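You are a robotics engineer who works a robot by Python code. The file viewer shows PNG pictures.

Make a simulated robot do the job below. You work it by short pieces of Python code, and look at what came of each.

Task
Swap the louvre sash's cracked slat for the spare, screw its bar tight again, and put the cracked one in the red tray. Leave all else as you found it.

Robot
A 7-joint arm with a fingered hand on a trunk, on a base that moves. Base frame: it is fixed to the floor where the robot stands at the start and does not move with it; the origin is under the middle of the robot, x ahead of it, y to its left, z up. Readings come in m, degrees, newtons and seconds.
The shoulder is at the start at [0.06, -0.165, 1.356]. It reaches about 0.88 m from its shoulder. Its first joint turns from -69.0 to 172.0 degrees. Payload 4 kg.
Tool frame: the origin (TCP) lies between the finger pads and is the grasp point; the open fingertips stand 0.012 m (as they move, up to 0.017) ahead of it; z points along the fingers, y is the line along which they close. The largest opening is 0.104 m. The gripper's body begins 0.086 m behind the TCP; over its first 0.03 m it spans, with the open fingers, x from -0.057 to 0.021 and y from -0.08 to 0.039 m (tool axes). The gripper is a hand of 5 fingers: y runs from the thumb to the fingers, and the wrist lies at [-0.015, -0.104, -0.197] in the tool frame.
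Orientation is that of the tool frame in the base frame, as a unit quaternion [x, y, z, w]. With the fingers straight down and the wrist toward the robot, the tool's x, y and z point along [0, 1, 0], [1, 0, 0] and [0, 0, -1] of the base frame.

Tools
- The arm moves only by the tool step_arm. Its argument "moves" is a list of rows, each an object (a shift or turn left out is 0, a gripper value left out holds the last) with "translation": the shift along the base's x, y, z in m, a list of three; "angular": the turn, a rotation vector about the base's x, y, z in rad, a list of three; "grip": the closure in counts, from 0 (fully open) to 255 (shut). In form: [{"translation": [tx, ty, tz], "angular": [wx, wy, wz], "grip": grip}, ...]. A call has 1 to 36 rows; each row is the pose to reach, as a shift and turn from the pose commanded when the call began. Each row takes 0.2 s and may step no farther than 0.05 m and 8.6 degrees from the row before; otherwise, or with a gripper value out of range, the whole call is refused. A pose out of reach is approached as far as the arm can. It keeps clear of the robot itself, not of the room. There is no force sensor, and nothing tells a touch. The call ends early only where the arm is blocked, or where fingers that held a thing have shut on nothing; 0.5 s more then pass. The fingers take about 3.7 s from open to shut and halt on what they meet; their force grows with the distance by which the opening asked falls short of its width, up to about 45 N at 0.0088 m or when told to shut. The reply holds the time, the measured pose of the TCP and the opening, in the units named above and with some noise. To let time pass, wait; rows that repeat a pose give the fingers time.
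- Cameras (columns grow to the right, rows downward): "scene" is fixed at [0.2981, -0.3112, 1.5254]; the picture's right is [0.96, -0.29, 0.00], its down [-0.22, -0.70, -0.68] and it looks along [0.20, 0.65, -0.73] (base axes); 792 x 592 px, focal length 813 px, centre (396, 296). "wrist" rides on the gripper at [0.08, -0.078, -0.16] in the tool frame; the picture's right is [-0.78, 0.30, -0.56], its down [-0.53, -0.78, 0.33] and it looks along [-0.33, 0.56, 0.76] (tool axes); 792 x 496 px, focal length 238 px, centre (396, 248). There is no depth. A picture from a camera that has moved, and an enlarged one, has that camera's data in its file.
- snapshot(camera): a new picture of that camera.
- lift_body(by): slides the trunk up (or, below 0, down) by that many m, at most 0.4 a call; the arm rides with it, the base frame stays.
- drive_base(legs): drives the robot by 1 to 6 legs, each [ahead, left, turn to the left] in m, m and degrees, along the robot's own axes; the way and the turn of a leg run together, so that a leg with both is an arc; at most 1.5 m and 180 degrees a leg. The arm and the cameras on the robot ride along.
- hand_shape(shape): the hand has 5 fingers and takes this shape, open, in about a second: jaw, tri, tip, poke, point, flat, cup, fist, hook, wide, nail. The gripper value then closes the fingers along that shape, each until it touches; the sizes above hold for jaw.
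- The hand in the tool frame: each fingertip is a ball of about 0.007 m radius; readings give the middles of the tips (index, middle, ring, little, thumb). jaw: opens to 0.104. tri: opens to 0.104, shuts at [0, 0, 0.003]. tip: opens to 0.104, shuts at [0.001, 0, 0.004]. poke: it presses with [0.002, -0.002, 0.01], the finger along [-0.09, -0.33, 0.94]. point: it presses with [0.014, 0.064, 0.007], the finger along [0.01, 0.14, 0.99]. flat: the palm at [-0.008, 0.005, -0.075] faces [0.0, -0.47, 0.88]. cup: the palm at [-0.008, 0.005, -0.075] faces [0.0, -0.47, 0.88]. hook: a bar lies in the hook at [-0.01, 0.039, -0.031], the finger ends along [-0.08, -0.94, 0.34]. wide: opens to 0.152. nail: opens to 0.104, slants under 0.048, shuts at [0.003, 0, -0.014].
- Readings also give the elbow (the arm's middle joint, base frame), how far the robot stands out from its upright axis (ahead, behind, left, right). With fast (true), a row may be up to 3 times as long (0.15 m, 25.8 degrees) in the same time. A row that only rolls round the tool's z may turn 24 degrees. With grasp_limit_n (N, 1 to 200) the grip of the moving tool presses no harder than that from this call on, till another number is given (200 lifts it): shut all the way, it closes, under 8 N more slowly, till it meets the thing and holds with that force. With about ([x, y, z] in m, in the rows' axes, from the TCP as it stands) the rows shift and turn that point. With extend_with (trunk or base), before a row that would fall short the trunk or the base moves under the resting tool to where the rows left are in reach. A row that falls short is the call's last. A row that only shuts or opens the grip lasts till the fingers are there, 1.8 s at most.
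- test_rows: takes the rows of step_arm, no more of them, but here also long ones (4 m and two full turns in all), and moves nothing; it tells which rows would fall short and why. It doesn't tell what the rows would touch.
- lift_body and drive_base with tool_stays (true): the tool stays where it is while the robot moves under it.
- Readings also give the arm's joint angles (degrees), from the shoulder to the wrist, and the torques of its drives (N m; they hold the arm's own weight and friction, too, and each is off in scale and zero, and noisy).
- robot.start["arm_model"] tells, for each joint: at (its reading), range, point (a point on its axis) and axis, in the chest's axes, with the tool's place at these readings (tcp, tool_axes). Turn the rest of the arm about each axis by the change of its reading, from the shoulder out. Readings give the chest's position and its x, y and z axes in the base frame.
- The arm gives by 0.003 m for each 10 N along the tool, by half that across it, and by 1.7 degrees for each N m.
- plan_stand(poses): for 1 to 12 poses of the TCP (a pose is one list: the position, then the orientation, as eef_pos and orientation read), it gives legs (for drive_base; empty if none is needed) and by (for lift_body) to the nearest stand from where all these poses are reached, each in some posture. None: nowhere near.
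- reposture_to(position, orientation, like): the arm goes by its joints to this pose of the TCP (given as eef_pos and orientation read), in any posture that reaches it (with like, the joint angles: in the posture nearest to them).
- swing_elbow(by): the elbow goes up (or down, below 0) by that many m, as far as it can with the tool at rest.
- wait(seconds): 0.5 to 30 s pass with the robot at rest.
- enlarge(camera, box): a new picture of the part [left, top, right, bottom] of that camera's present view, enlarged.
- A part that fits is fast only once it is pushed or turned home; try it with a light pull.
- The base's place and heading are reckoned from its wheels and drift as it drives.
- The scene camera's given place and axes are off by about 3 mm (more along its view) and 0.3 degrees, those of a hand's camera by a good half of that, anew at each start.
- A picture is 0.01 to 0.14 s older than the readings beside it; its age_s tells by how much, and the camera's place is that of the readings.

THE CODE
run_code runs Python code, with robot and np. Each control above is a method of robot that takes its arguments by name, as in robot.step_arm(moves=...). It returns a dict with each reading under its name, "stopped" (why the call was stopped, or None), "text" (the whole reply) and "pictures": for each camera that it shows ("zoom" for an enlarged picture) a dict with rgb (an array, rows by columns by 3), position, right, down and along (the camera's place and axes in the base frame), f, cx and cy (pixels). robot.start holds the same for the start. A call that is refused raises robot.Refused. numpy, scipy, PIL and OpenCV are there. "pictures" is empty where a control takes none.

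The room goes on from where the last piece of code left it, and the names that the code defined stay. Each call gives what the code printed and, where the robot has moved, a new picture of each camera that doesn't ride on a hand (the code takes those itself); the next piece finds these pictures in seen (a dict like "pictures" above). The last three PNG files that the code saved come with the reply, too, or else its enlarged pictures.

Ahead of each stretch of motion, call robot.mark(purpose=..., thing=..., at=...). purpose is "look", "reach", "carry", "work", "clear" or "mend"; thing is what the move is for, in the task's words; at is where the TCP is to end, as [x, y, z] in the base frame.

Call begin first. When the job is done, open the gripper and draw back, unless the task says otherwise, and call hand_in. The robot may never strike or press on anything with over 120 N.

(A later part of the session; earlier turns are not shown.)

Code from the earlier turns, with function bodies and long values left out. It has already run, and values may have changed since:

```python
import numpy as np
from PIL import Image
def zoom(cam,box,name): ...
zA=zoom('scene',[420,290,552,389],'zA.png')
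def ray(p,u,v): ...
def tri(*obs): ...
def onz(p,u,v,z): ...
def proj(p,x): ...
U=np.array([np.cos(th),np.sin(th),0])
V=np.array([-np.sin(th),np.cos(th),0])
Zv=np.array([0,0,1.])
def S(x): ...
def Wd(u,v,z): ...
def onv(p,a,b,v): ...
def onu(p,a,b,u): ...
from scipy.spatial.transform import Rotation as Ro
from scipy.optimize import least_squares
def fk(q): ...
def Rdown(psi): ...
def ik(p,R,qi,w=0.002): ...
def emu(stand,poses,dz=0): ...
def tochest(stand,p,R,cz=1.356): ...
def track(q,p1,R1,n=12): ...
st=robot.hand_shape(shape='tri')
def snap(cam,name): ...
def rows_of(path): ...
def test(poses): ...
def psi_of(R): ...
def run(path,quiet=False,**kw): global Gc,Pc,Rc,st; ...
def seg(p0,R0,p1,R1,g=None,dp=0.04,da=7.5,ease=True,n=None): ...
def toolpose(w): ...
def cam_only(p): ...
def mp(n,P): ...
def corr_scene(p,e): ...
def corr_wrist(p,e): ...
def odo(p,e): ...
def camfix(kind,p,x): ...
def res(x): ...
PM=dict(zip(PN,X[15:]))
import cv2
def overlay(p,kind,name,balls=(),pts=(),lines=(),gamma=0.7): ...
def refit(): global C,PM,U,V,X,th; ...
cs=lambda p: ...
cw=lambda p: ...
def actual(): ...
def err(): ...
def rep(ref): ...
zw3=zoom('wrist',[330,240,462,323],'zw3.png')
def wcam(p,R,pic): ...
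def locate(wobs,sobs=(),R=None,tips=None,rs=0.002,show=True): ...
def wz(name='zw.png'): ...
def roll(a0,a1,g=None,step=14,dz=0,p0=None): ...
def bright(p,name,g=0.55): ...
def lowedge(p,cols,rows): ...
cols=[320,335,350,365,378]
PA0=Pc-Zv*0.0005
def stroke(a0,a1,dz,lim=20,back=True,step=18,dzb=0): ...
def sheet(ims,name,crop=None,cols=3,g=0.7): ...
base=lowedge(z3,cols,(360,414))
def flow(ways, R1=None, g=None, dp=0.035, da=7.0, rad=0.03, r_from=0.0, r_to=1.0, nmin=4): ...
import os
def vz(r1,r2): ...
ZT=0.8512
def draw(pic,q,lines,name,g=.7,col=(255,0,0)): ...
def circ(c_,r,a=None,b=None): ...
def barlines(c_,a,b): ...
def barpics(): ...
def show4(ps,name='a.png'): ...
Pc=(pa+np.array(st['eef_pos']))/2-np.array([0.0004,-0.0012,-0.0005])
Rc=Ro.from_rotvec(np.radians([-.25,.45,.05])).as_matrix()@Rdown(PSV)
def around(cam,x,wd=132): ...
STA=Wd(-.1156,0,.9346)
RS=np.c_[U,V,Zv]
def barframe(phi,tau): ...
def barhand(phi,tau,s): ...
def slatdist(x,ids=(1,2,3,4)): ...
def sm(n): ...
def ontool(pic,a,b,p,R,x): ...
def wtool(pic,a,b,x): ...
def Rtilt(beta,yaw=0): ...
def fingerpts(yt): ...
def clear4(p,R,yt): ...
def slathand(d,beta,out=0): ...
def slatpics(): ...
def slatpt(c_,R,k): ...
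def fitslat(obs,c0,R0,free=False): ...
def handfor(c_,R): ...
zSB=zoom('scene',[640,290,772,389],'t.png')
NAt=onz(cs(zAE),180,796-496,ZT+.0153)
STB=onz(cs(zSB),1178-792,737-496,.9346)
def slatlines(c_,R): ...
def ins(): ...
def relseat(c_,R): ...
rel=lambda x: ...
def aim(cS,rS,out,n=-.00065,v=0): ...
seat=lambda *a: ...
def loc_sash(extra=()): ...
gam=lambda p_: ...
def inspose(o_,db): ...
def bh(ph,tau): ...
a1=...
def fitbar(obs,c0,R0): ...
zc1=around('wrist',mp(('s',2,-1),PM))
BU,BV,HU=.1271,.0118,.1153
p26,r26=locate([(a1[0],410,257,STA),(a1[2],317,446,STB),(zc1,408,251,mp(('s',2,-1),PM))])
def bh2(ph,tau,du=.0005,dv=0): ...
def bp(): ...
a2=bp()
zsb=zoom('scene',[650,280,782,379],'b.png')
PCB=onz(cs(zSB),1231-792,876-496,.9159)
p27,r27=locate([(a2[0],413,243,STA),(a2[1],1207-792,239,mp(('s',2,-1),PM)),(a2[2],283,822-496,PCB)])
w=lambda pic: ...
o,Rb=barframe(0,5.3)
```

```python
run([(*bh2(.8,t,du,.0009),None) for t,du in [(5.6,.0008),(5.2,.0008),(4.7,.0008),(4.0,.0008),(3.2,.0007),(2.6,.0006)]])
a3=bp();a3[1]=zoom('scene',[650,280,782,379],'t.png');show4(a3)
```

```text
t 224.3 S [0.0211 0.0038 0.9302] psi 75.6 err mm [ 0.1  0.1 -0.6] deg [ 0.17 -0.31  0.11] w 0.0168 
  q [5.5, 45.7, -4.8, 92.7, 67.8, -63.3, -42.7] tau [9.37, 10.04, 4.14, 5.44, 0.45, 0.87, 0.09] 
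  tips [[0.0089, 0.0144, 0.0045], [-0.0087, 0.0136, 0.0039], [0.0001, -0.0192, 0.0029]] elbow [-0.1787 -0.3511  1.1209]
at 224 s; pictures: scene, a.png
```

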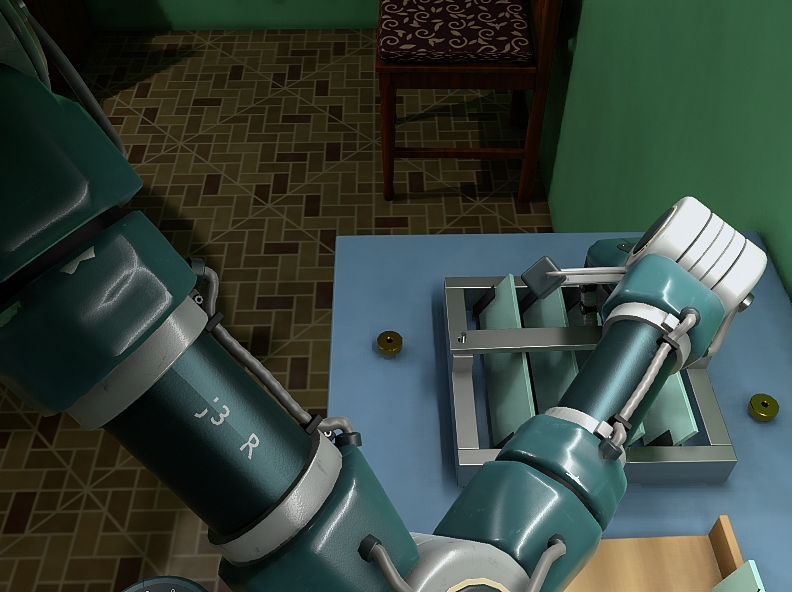

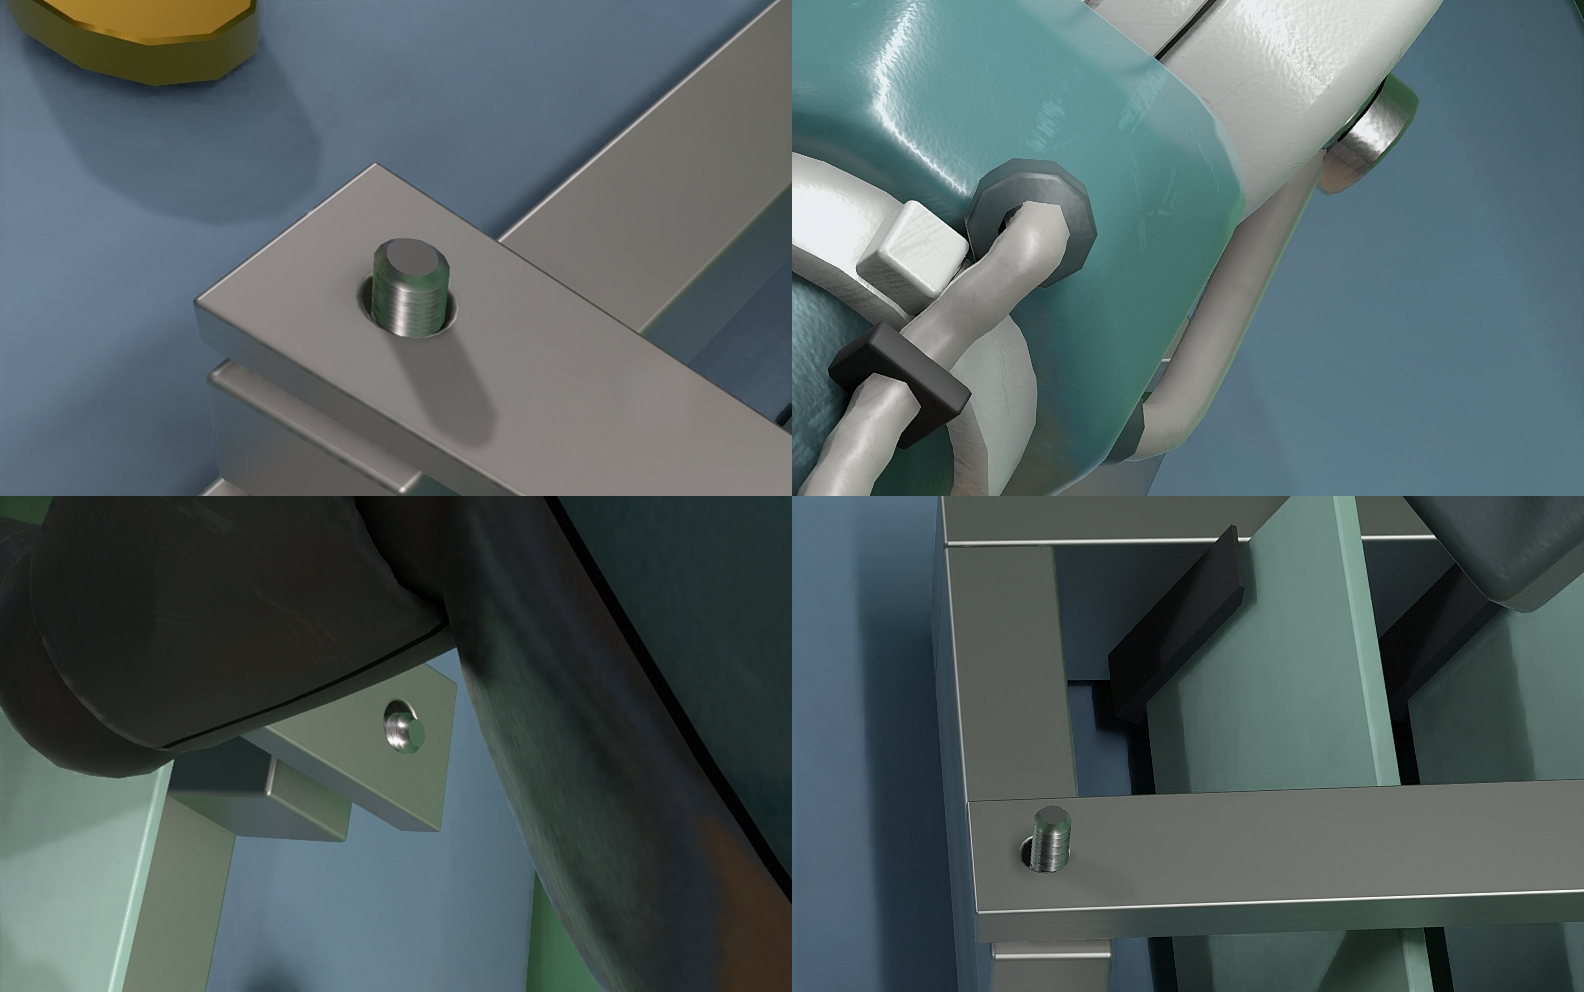

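```python
pth=[(*bh2(.7,t,.0008,dv),None) for t,dv in [(1.8,.0007),(1.0,.0005),(.5,.0004),(.35,.0004)]]
pth=[(p-Zv*dz,R,g) for (p,R,g),dz in zip(pth,(.0002,.0005,.0008,.001))]
run(pth,quiet=True)
robot.mark(purpose='clear',thing="the sash's bar",at=(Pc+Zv*.035).tolist())
run([(Pc,Rc,160)],quiet=True)
a4=bp();a4[1]=zoom('scene',[650,280,782,379],'t.png');show4(a4)
gA2=np.r_[NAt[:2],ZT+.0133]+[.0003,.0003,0]
robot.mark(purpose='reach',thing="near thumb nut on the table",at=gA2.tolist())
path=flow([Pc+Zv*.05,np.r_[gA2[:2],.97],gA2+Zv*.018],Rdown(15),r_from=.12,r_to=.8,dp=.03,da=8,rad=.025)
path=[(p_,R_,153 if i>5 else None) for i,(p_,R_,g) in enumerate(path)]
print(len(path),test([(p_,R_) for p_,R_,g in path]));run(path)
zw=wz('t.png');zs_=zoom('scene',[330,300,462,399],'t.png')
show4([draw(zw,wcam(Pc,Rc,zw),[circ(NAt,.0037)],None),zs_,zoom('scene',[420,290,552,389],'t.png'),zoom('scene',[640,290,772,389],'t.png')],'b.png');print(proj(wcam(Pc,Rc,zw),NAt))
```

```text
15 every row is in reach
t 230.8 S [-0.1855  0.05    0.8825] psi 15.0 err mm [ 0.3 -2.6  0.2] deg [0.14 0.18 0.27] w 0.0412 
  q [-13.4, 14.4, -19.1, 120.1, -15.7, -74.8, 42.8] tau [3.75, 1.17, -0.38, 7.16, -0.52, 0.59, 0.09] 
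  tips [[0.0091, 0.0266, 0.0042], [-0.0085, 0.0281, 0.0046], [0.0005, -0.0285, 0.0027]] elbow [-0.3646 -0.3178  1.0317]
[305.94553966 330.03715325]
at 231 s; pictures: scene, a.png, b.png
```

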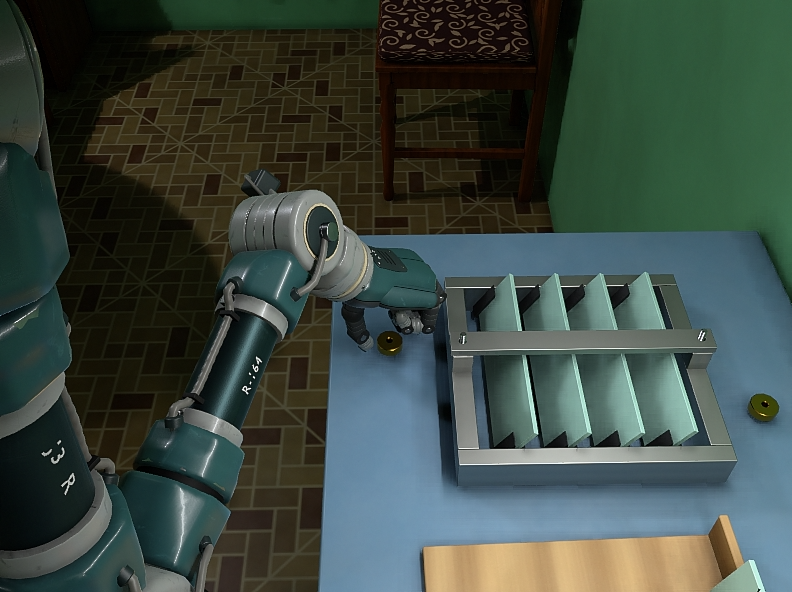

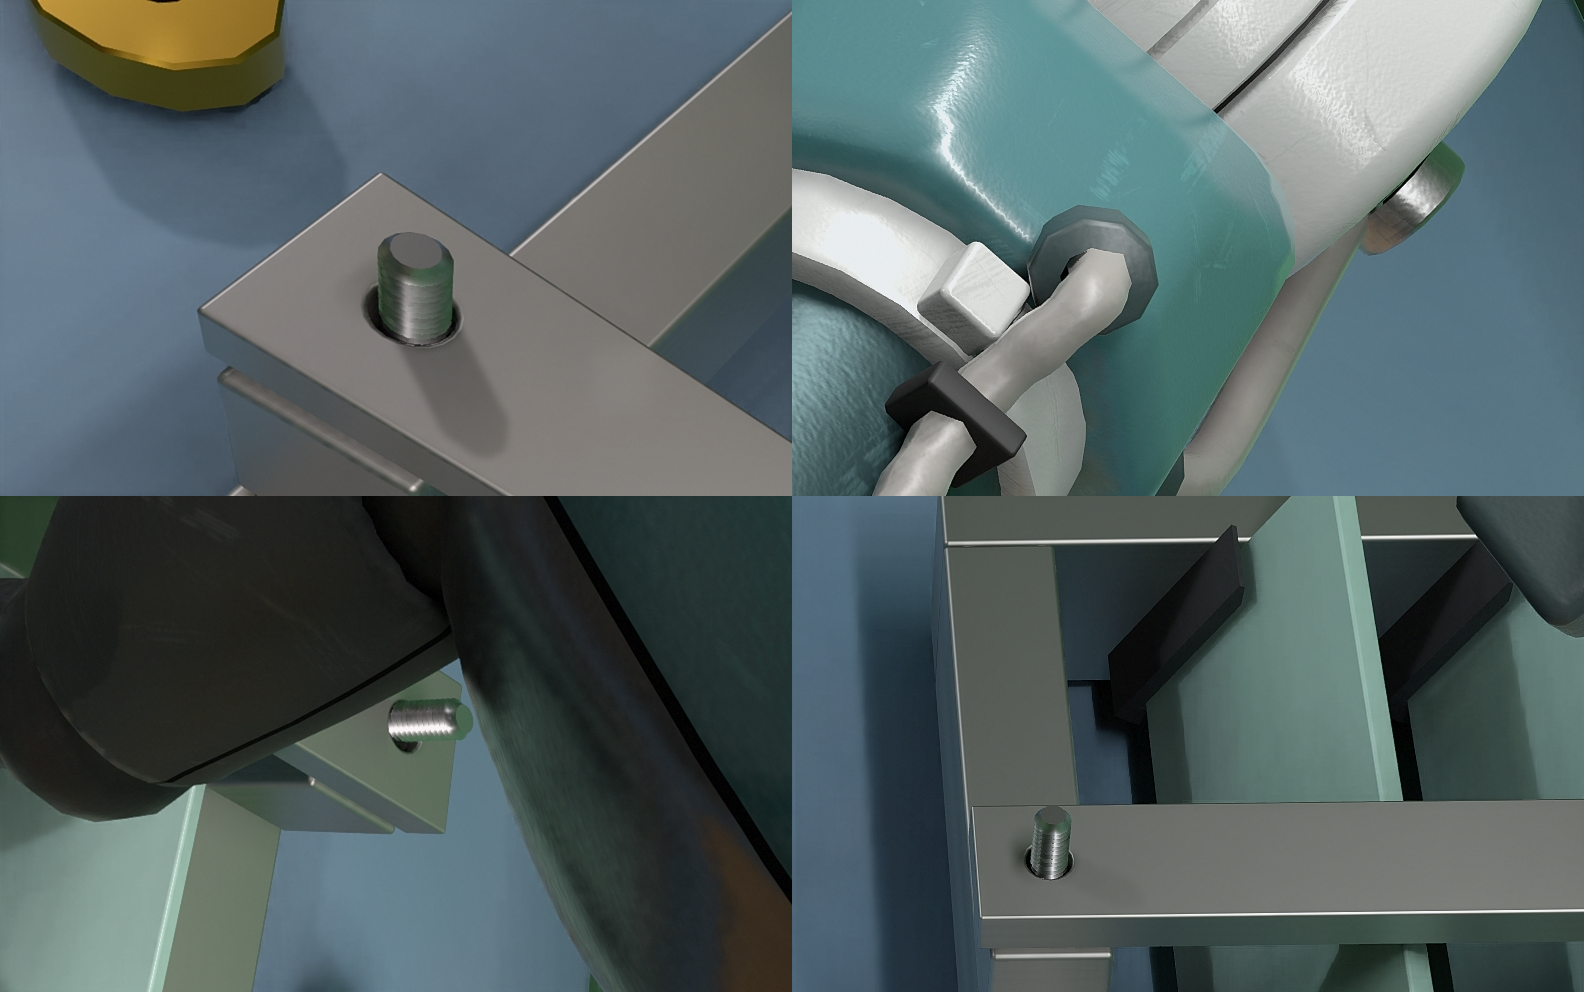

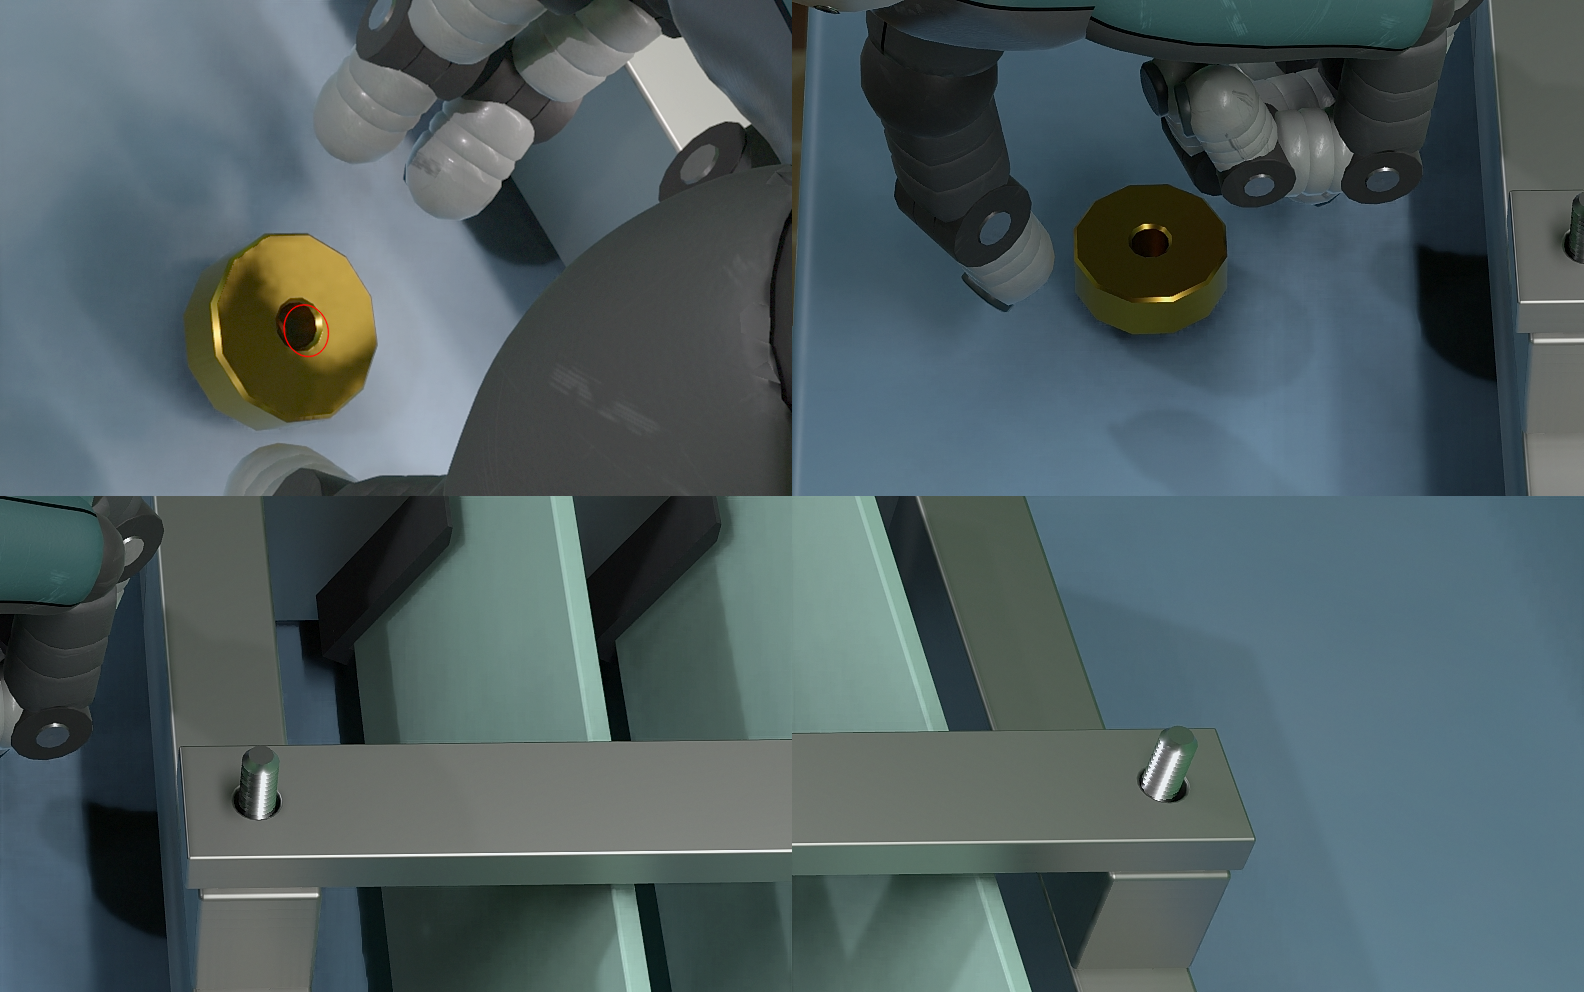

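```python
t=gA2+Rc@[.0009,0,0]
run([(t+Zv*.012,Rc,None),(t+Zv*.005,Rc,None),(t+Zv*.0015,Rc,None),(t,Rc,168),(t,Rc,255)],grasp_limit_n=12)
n0=[wz('t.png'),zoom('scene',[330,300,462,399],'t.png')]
hv=np.r_[PA0[:2],.9525]
robot.mark(purpose='carry',thing="near thumb nut, onto its stud",at=np.r_[PA0[:2],.9408].tolist())
path=flow([np.r_[Pc[:2],.975],np.r_[hv[:2],.978],hv],dp=.024,rad=.02);run(path)
n1=[wz('t.png'),zoom('scene',[400,280,532,379],'t.png')];show4(n0+n1)
```

```text
t 233.4 S [-0.1859  0.0507  0.8645] psi 15.0 err mm [ 0.4 -1.7 -1.4] deg [-0.02  0.16  0.27] w 0.0213 
  q [-13.8, 14.2, -19.3, 117.2, -16.4, -71.7, 43.8] tau [3.42, 0.95, -0.44, 7.22, -0.57, 0.68, 0.09] 
  tips [[0.0094, 0.0167, 0.0031], [-0.0089, 0.0158, 0.0043], [0.0003, -0.0181, 0.0035]] elbow [-0.3701 -0.3195  1.03  ]
t 236.4 S [-0.1152 -0.0004  0.9525] psi 15.0 err mm [ 1.5  0.1 -1.2] deg [-0.07 -0.09 -0.21] w 0.0205 
  q [-12.2, 21.0, -4.3, 129.1, 0.0, -82.1, 33.2] tau [3.62, 3.49, 0.65, 6.79, -0.53, 0.78, 0.12] 
  tips [[0.0094, 0.0167, 0.0031], [-0.0089, 0.0158, 0.0043], [0.0003, -0.0181, 0.0035]] elbow [-0.3287 -0.339   1.0406]
at 236 s; pictures: scene, a.png
```

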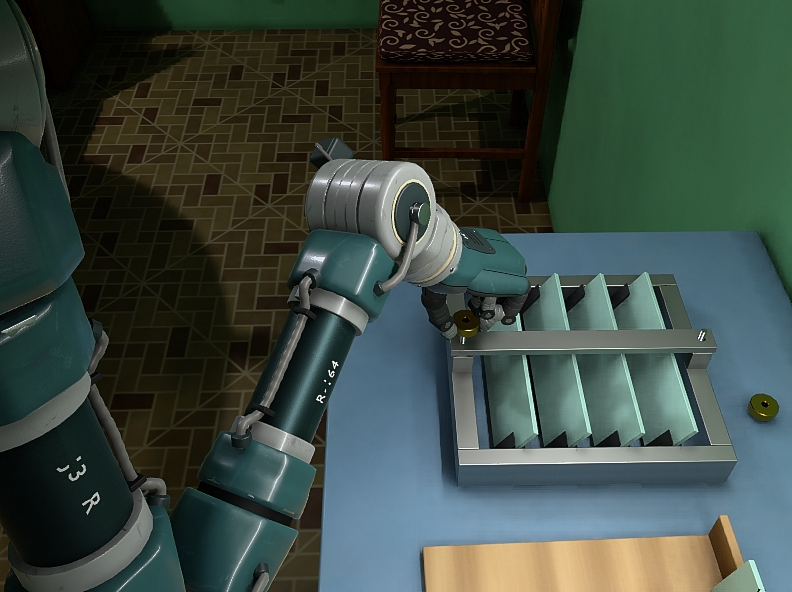

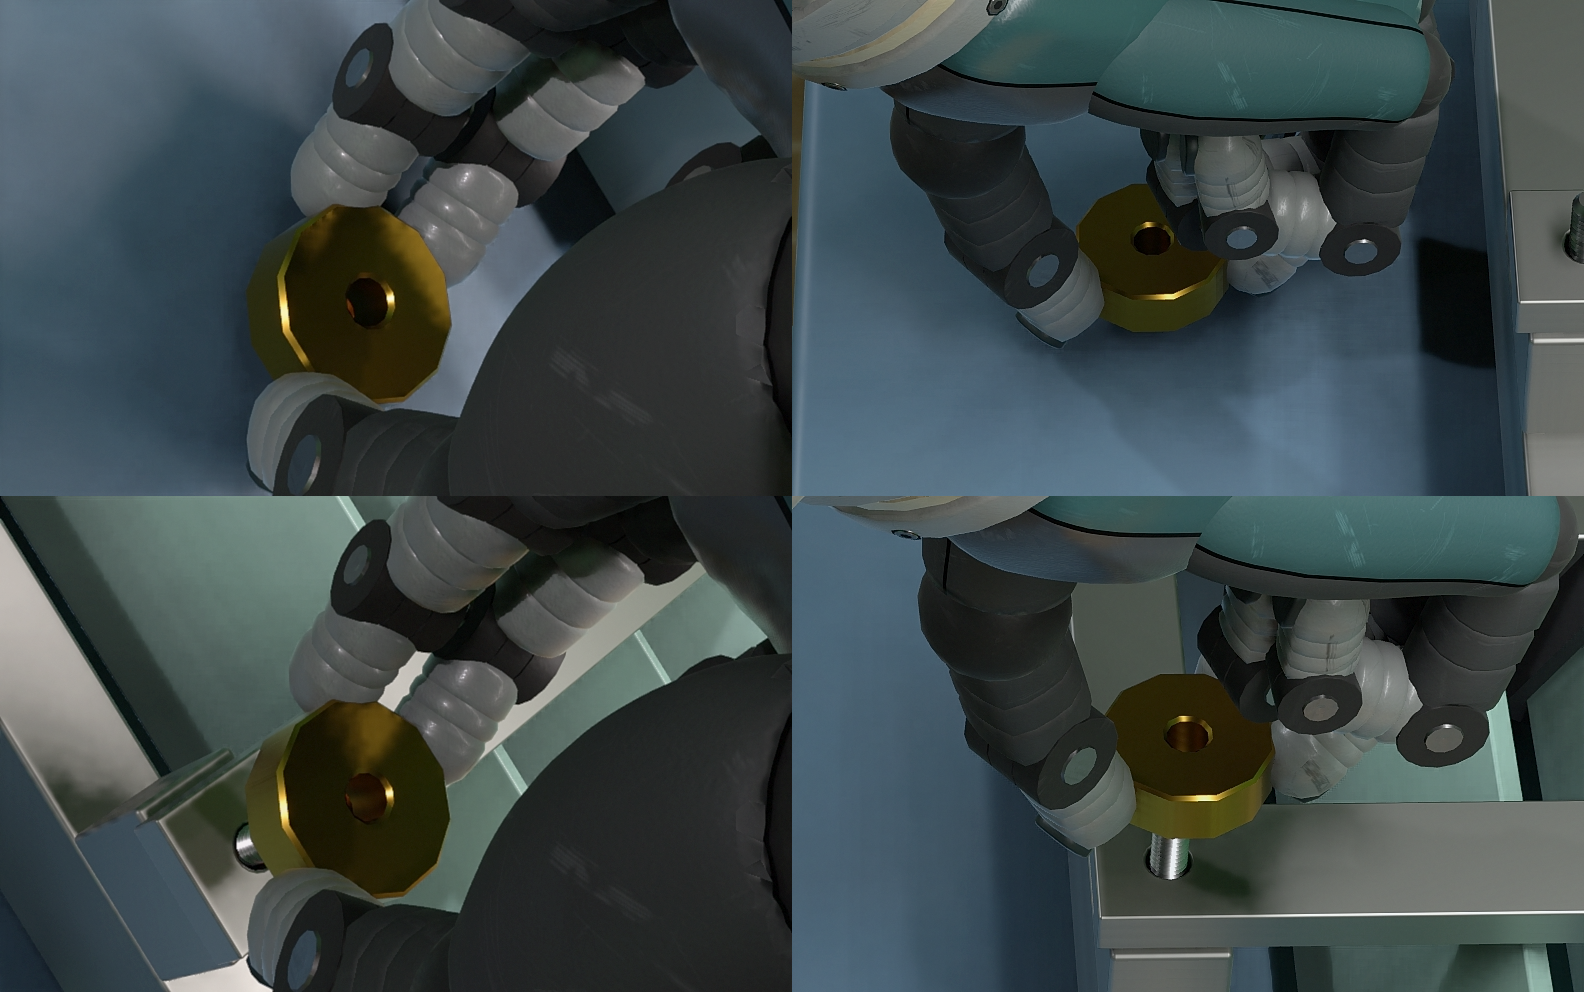

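```python
BC1=onz(cs(zA),180,250,PM['zb']);BC2=onz(cs(n1[1]),307,422,PM['zb']);print(S(BC1),S(BC2))
p_,r_=locate([(n1[0],158,324,BC1),(n1[0],243,465,BC2)],[(n1[1],1305-792,757-496,1)])
a=tri((wcam(p_,r_,n1[0]),370,302),(cs(n1[1]),397,239));print(S(a[0]),a[1],S(STA),r_.T@(a[0]-p_))
a2_=tri((wcam(Pc,Rc,n1[0]),370,302),(cs(n1[1]),397,239));print(S(a2_[0]),a2_[1])
print(S(onz(cs(n1[1]),397,239,ZT+.0153+(.9525-.8645))))
```

```text
[-0.1273  0.0114  0.9239] [-0.1276 -0.0119  0.9239]
loc act-cmd mm [ 1.4  0.3 -0.7] rot [-0. -0.  0.] sd [0.3 0.2 0.5] res [ 0.5  0.8 -0.7 -0.5 -0.8  0.8]
[-0.1141  0.0005  0.9535] [0.0001, 0.0001] [-0.1156  0.      0.9346] [ 0.00038692  0.00001003 -0.00170252]
[-0.1146 -0.      0.9537] [0.0006, 0.0006]
[-0.1142 -0.0002  0.9545]
at 236 s; pictures: none, as the robot has not moved
```

```python
b=Pc-U*.0014-V*.0003
run([(np.r_[b[:2],z_],Rc,None) for z_ in (.9515,.950,.9485,.947,.946)])
n2=[wz('t.png'),zoom('scene',[400,280,532,379],'t.png')];sheet([n2[0]['rgb'],n2[1]['rgb'][:496]],'a.png',cols=2);os.remove('t.png');print(proj(cs(n2[1]),Wd(-.1155,0,.947)))
```

```text
t 237.6 S [-0.1166 -0.0007  0.946 ] psi 15.0 err mm [ 0.8 -1.7 -0.7] deg [ 0.02 -0.16 -0.21] w 0.0211 
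  q [-13.1, 20.8, -4.4, 128.7, -0.5, -80.9, 33.4] tau [2.15, 3.17, -0.07, 5.74, -0.2, 0.2, 0.07] 
  tips [[0.0087, 0.0156, 0.0034], [-0.009, 0.0169, 0.0041], [-0.0013, -0.0185, 0.0032]] elbow [-0.3316 -0.3408  1.0433]
[385.4393108 269.1867512]
at 238 s; pictures: scene, a.png
```

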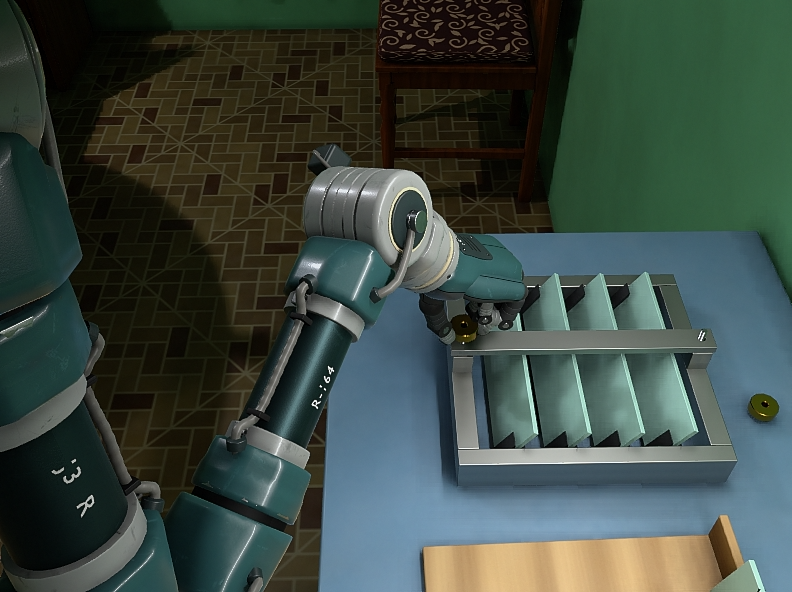

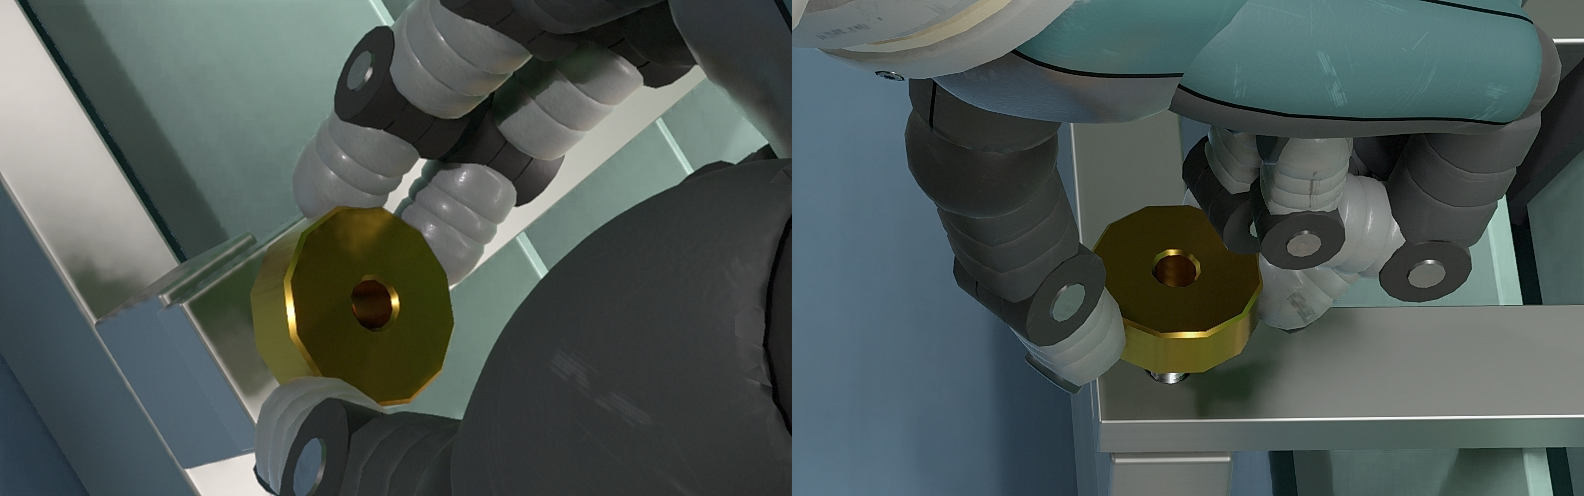

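```python
PAx=PA0-U*.0005;PAx[2]=.9415
robot.mark(purpose='work',thing="screw the near thumb nut tight",at=np.r_[PAx[:2],.937].tolist())
b=Pc+Rc@[-.0005,0,0]
run([(np.r_[b[:2],.9445],Rc,None),(np.r_[(b+PAx)[:2]/2,.943],Rdown(21),None),(PAx,Rdown(29),None)]+roll(29,180,step=16,p0=PAx))
m0=wz('t.png')
run(roll(180,-30,step=15,dz=-.001))
m1=wz('t.png');s1=zoom('scene',[400,280,532,379],'t.png');print((base-lowedge(s1,cols,(345,410)))/4)
show4([m0,m1,s1,n2[0]])
```

```text
t 240.9 S [-0.1157 -0.0004  0.9415] psi 180.0 err mm [ 0.4 -0.8  0.4] deg [ 0.08  0.4  -0.08] w 0.0204 
  q [35.1, 46.8, -46.4, 88.6, 89.4, -104.2, -114.6] tau [11.91, 6.48, 3.75, 3.51, 0.65, -0.93, 0.02] 
  tips [[0.0092, 0.0148, 0.003], [-0.0078, 0.017, 0.0037], [-0.0017, -0.0186, 0.0029]] elbow [-0.109  -0.2634  1.1672]
t 244.6 S [-0.1157 -0.0004  0.9405] psi -30.0 err mm [ 0.5 -1.4 -0.2] deg [-0.26 -0.02 -0.25] w 0.0199 
  q [-1.5, 17.1, -17.8, 121.0, -22.3, -108.1, 75.1] tau [3.34, 3.07, 0.18, 5.41, -0.81, -0.9, -0.11] 
  tips [[0.0092, 0.0157, 0.0032], [-0.0094, 0.016, 0.0037], [0.0011, -0.0181, 0.0032]] elbow [-0.3087 -0.2754  1.0308]
[3.475 3.225 3.5   3.325 3.175]
at 245 s; pictures: scene, a.png
```

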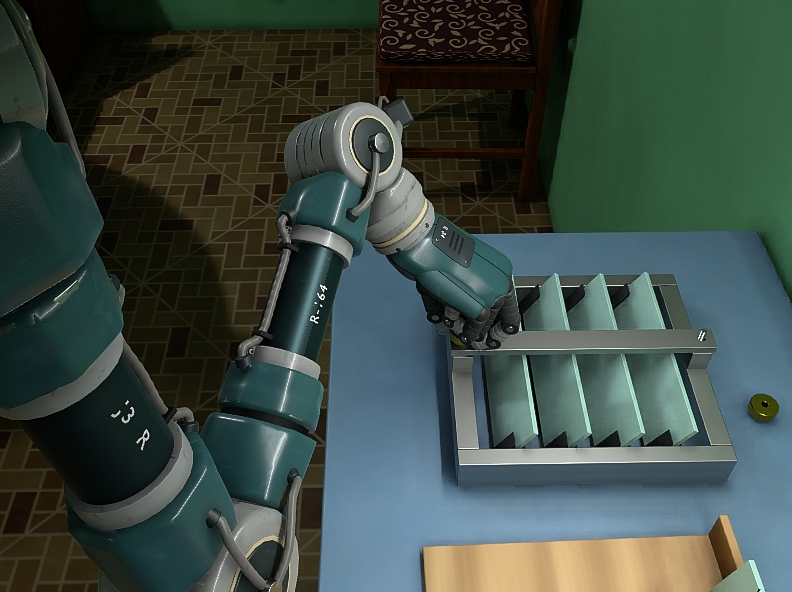

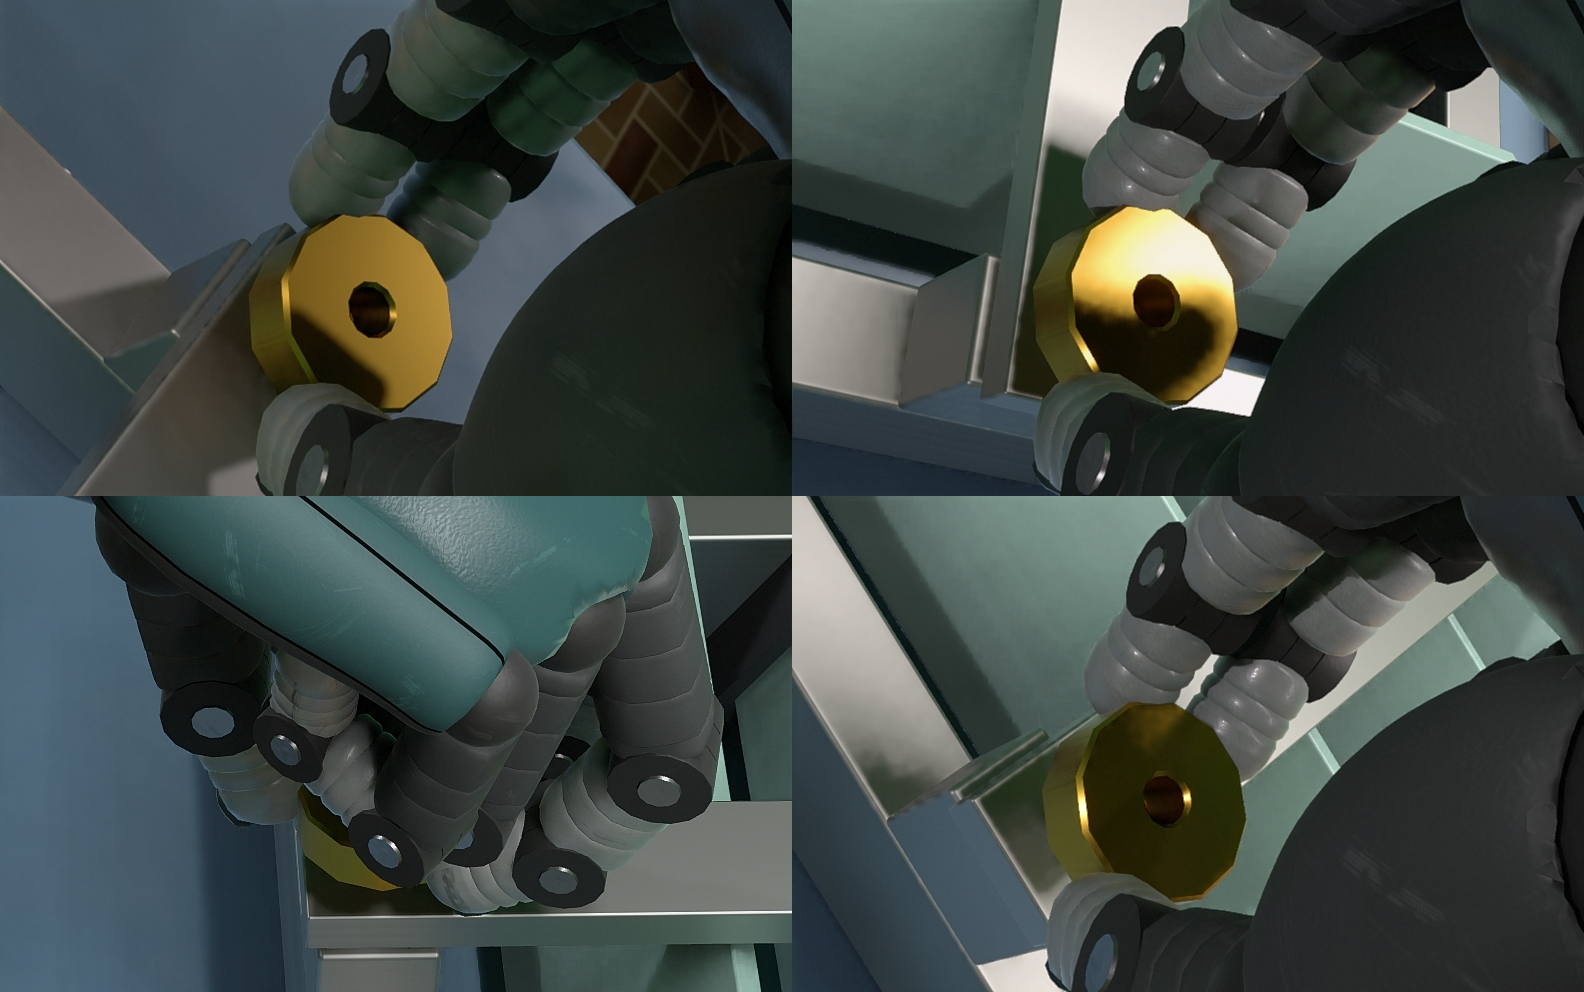

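```python
def rise(pic,base_,cols_,prev,k=4.0):
    e=np.array([base_[i]-lowedge(pic,[c_],(int(base_[i]-prev*k-9),int(base_[i]-prev*k+12)))[0] for i,c_ in enumerate(cols_)])/k
    return float(np.median(e)),e.round(2)
prev=3.33;WS=[];SS=[]
for i in range(5):
    zt_=PA0[2]+prev/1000+.0002
    run([(Pc,Rc,160)]+roll(-30,180,step=20,dz=zt_-Pc[2]),quiet=True)
    run([(Pc,Rc,255)]+roll(180,-30,step=18,dz=-.0007),grasp_limit_n=14,quiet=True)
    WS.append(wz('t.png'));SS.append(zoom('scene',[400,280,532,379],'t.png'));cur,e=rise(SS[-1],base,cols,prev-.3);print(i,st['t'],cur,e,st['joint torques'],st['gripper_width'])
    d=prev-cur;prev=cur
    if d<.25 or cur<.72:break
os.remove('t.png');sheet(WS,'a.png',(200,180,480,430),cols=5);sheet(SS,'b.png',(270,310,450,450),cols=5)
```

```text
0 253.4 2.7249999999999943 [2.88 2.72 2.85 2.72 2.67] [5.06, 2.95, 0.51, 5.97, -1.04, -1.02, -0.11] 0.0182
1 262.4 2.200000000000003 [2.2  2.2  2.2  2.17 2.1 ] [3.98, 2.7, 0.74, 5.74, -0.82, -0.59, -0.01] 0.0182
2 270.9 1.5999999999999943 [1.62 1.67 1.6  1.6  1.55] [4.99, 3.0, 0.52, 6.25, -0.88, -0.63, 0.0] 0.0173
3 280.3 0.9749999999999943 [0.98 0.92 1.08 0.97 0.85] [5.15, 2.82, 0.12, 6.67, -0.44, -0.73, -0.05] 0.0161
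4 288.9 0.3499999999999943 [0.4  0.35 0.47 0.33 0.3 ] [4.01, 3.01, 0.18, 5.54, -0.72, -0.97, -0.05] 0.0186
at 289 s; pictures: scene, a.png, b.png
```

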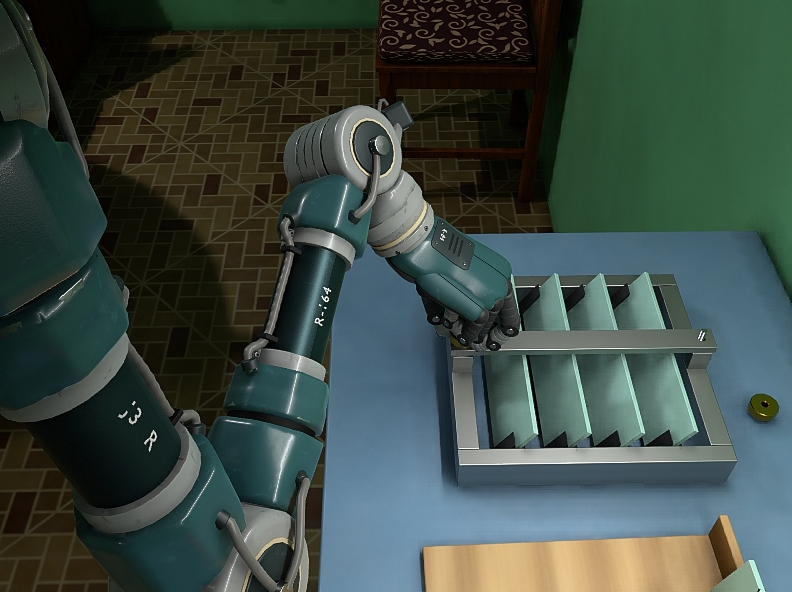

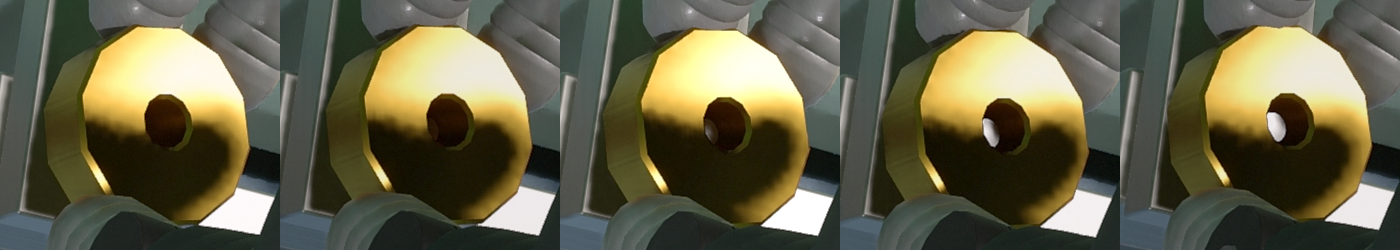

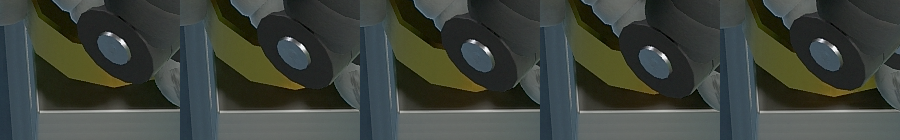

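```python
run([(Pc,Rc,160)]+roll(-30,180,step=20,dz=PA0[2]+.0005-Pc[2]),quiet=True)
run([(Pc,Rc,255)],grasp_limit_n=28,quiet=True);T=[wz('t.png')]
run(roll(180,45,step=15,dz=-.0004));T.append(wz('t.png'))
zchk=zoom('scene',[640,290,772,389],'t.png');sA=zoom('scene',[420,290,552,389],'t.png')
show4(T+[sA,zchk])
```

```text
t 297.7 S [-0.1157 -0.0004  0.9369] psi 45.0 err mm [ 0.5  1.3 -1.1] deg [ 0.41  0.08 -0.18] w 0.015 
  q [-2.4, 63.6, -30.5, 124.9, 24.4, -51.6, 43.7] tau [5.07, 10.25, 3.27, 5.39, -0.27, -0.24, 0.07] 
  tips [[0.0072, 0.0144, 0.0039], [-0.0077, 0.0146, 0.0047], [-0.0007, -0.019, 0.0028]] elbow [-0.1537 -0.4131  1.1954]
at 298 s; pictures: scene, a.png
```

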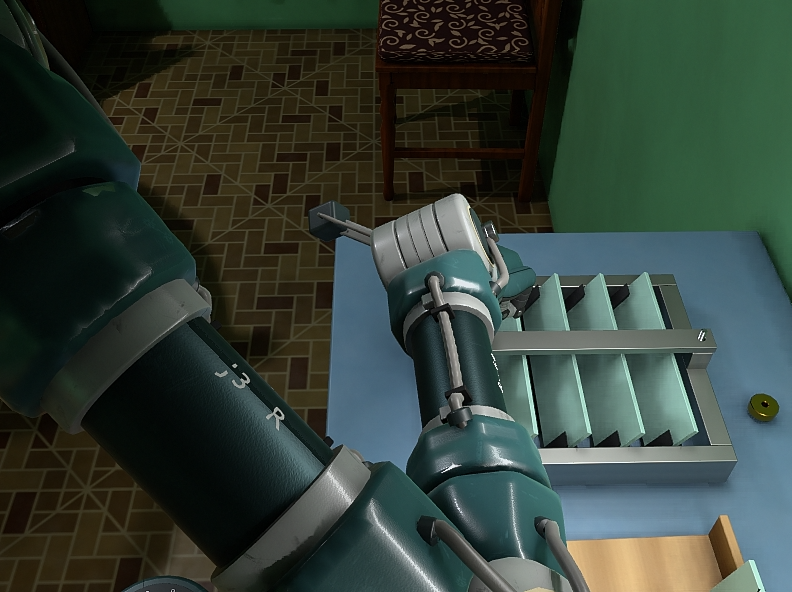

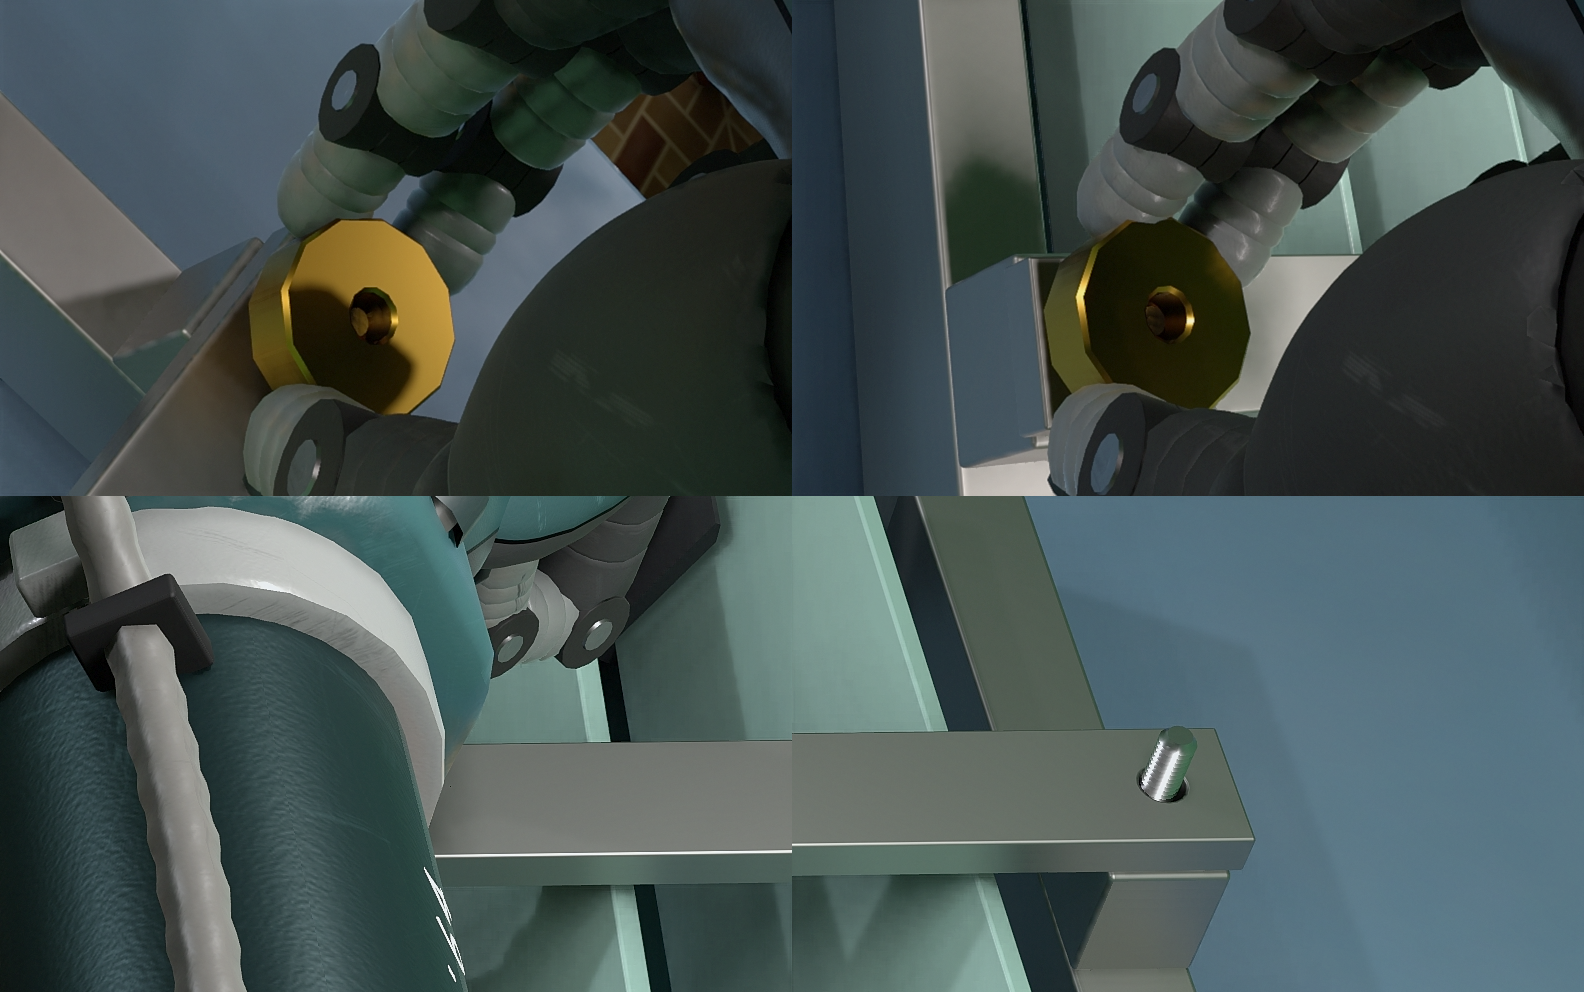

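```python
from scipy.ndimage import map_coordinates
from scipy.optimize import minimize
def gon(pic,q,c0,ax,ay,r=.01385,span=.0025):
    im=cv2.GaussianBlur(np.sqrt(pic['rgb'].astype('float32')),(0,0),1.2);gx=cv2.Sobel(im,-1,1,0);gy=cv2.Sobel(im,-1,0,1)
    M=np.array([q['right'],q['down'],q['along']]);tt=np.linspace(.08,.92,12)[None,:,None]
    def sc(x):
        a=np.radians(x[2]+15+30*np.arange(13));P=c0+np.outer(x[0]/1e3+r*np.cos(a),ax)+np.outer(x[1]/1e3+r*np.sin(a),ay);d=(P-q['position'])@M.T
        uv=d[:,:2]/d[:,2:]*q['f']+[q['cx'],q['cy']];e=uv[1:]-uv[:-1];n=np.c_[-e[:,1],e[:,0]];n/=np.linalg.norm(n,axis=1)[:,None]
        s=uv[:-1,None]+tt*e[:,None];co=[s[...,1].ravel(),s[...,0].ravel()]
        g=np.stack([map_coordinates(gx[...,k],co,order=1).reshape(12,-1)*n[:,:1]+map_coordinates(gy[...,k],co,order=1).reshape(12,-1)*n[:,1:] for k in range(3)],-1)
        return -np.sqrt(np.linalg.norm(g,axis=-1)).mean()
    g_=np.arange(-span,span+1e-9,.0005)*1e3
    cand=sorted((sc([a,b,p]),a,b,p) for a in g_ for b in g_ for p in range(0,30,6))[:6]
    best=min((minimize(sc,c_[1:],method='Nelder-Mead',options=dict(initial_simplex=np.array(c_[1:])+np.r_[np.zeros((1,3)),np.diag([.2,.2,3])])) for c_ in cand),key=lambda s:s.fun)
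    return best.x
def nutangle(pic,psi):
    x=gon(pic,wcam(np.zeros(3),Rdown(psi),pic),np.array([0,0,.0012]),np.array([1.,0,0]),np.array([0,1.,0]))
    return 'flat heading %.1f  in hand %.1f  centre %s'%(x[2]%30,(x[2]-psi)%30,x[:2].round(1))
def jac_wrench(s):
    q=np.array(s['joint angles']);p,R,pts=fk(q);J=[]
    for i in range(7):
        d=np.zeros(7);d[i]=.01;p1,R1,_=fk(q+d);J.append(np.r_[p1-p,Ro.from_matrix(R1@R.T).as_rotvec()]/np.radians(.01))
    return np.array(J)
print('orig',nutangle(zw3,-30));print(nutangle(T[0],180));print(nutangle(T[1],45))
run(roll(45,33,step=8));T.append(wz('t.png'));print(nutangle(T[-1],33))
sheet(T,'a.png',(200,150,520,496));zoom('scene',[640,290,772,389],'t.png');
```

```text
orig flat heading 0.8  in hand 0.8  centre [2.1 0.4]
flat heading 29.6  in hand 29.6  centre [1.5 0.5]
flat heading 18.5  in hand 3.5  centre [-0.2 -1.5]
t 298.8 S [-0.1157 -0.0004  0.9369] psi 33.0 err mm [ 0.9  0.8 -1.4] deg [ 0.36 -0.06  0.03] w 0.0151 
  q [-4.3, 58.1, -28.2, 126.6, 16.2, -61.7, 53.7] tau [3.49, 9.1, 2.02, 5.45, 0.11, -0.35, 0.04] 
  tips [[0.0072, 0.0144, 0.0039], [-0.0077, 0.0146, 0.0047], [-0.0003, -0.019, 0.0027]] elbow [-0.1739 -0.4079  1.1676]
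flat heading 4.0  in hand 1.0  centre [-0.6 -0.9]
at 299 s; pictures: scene, a.png, t.png
```

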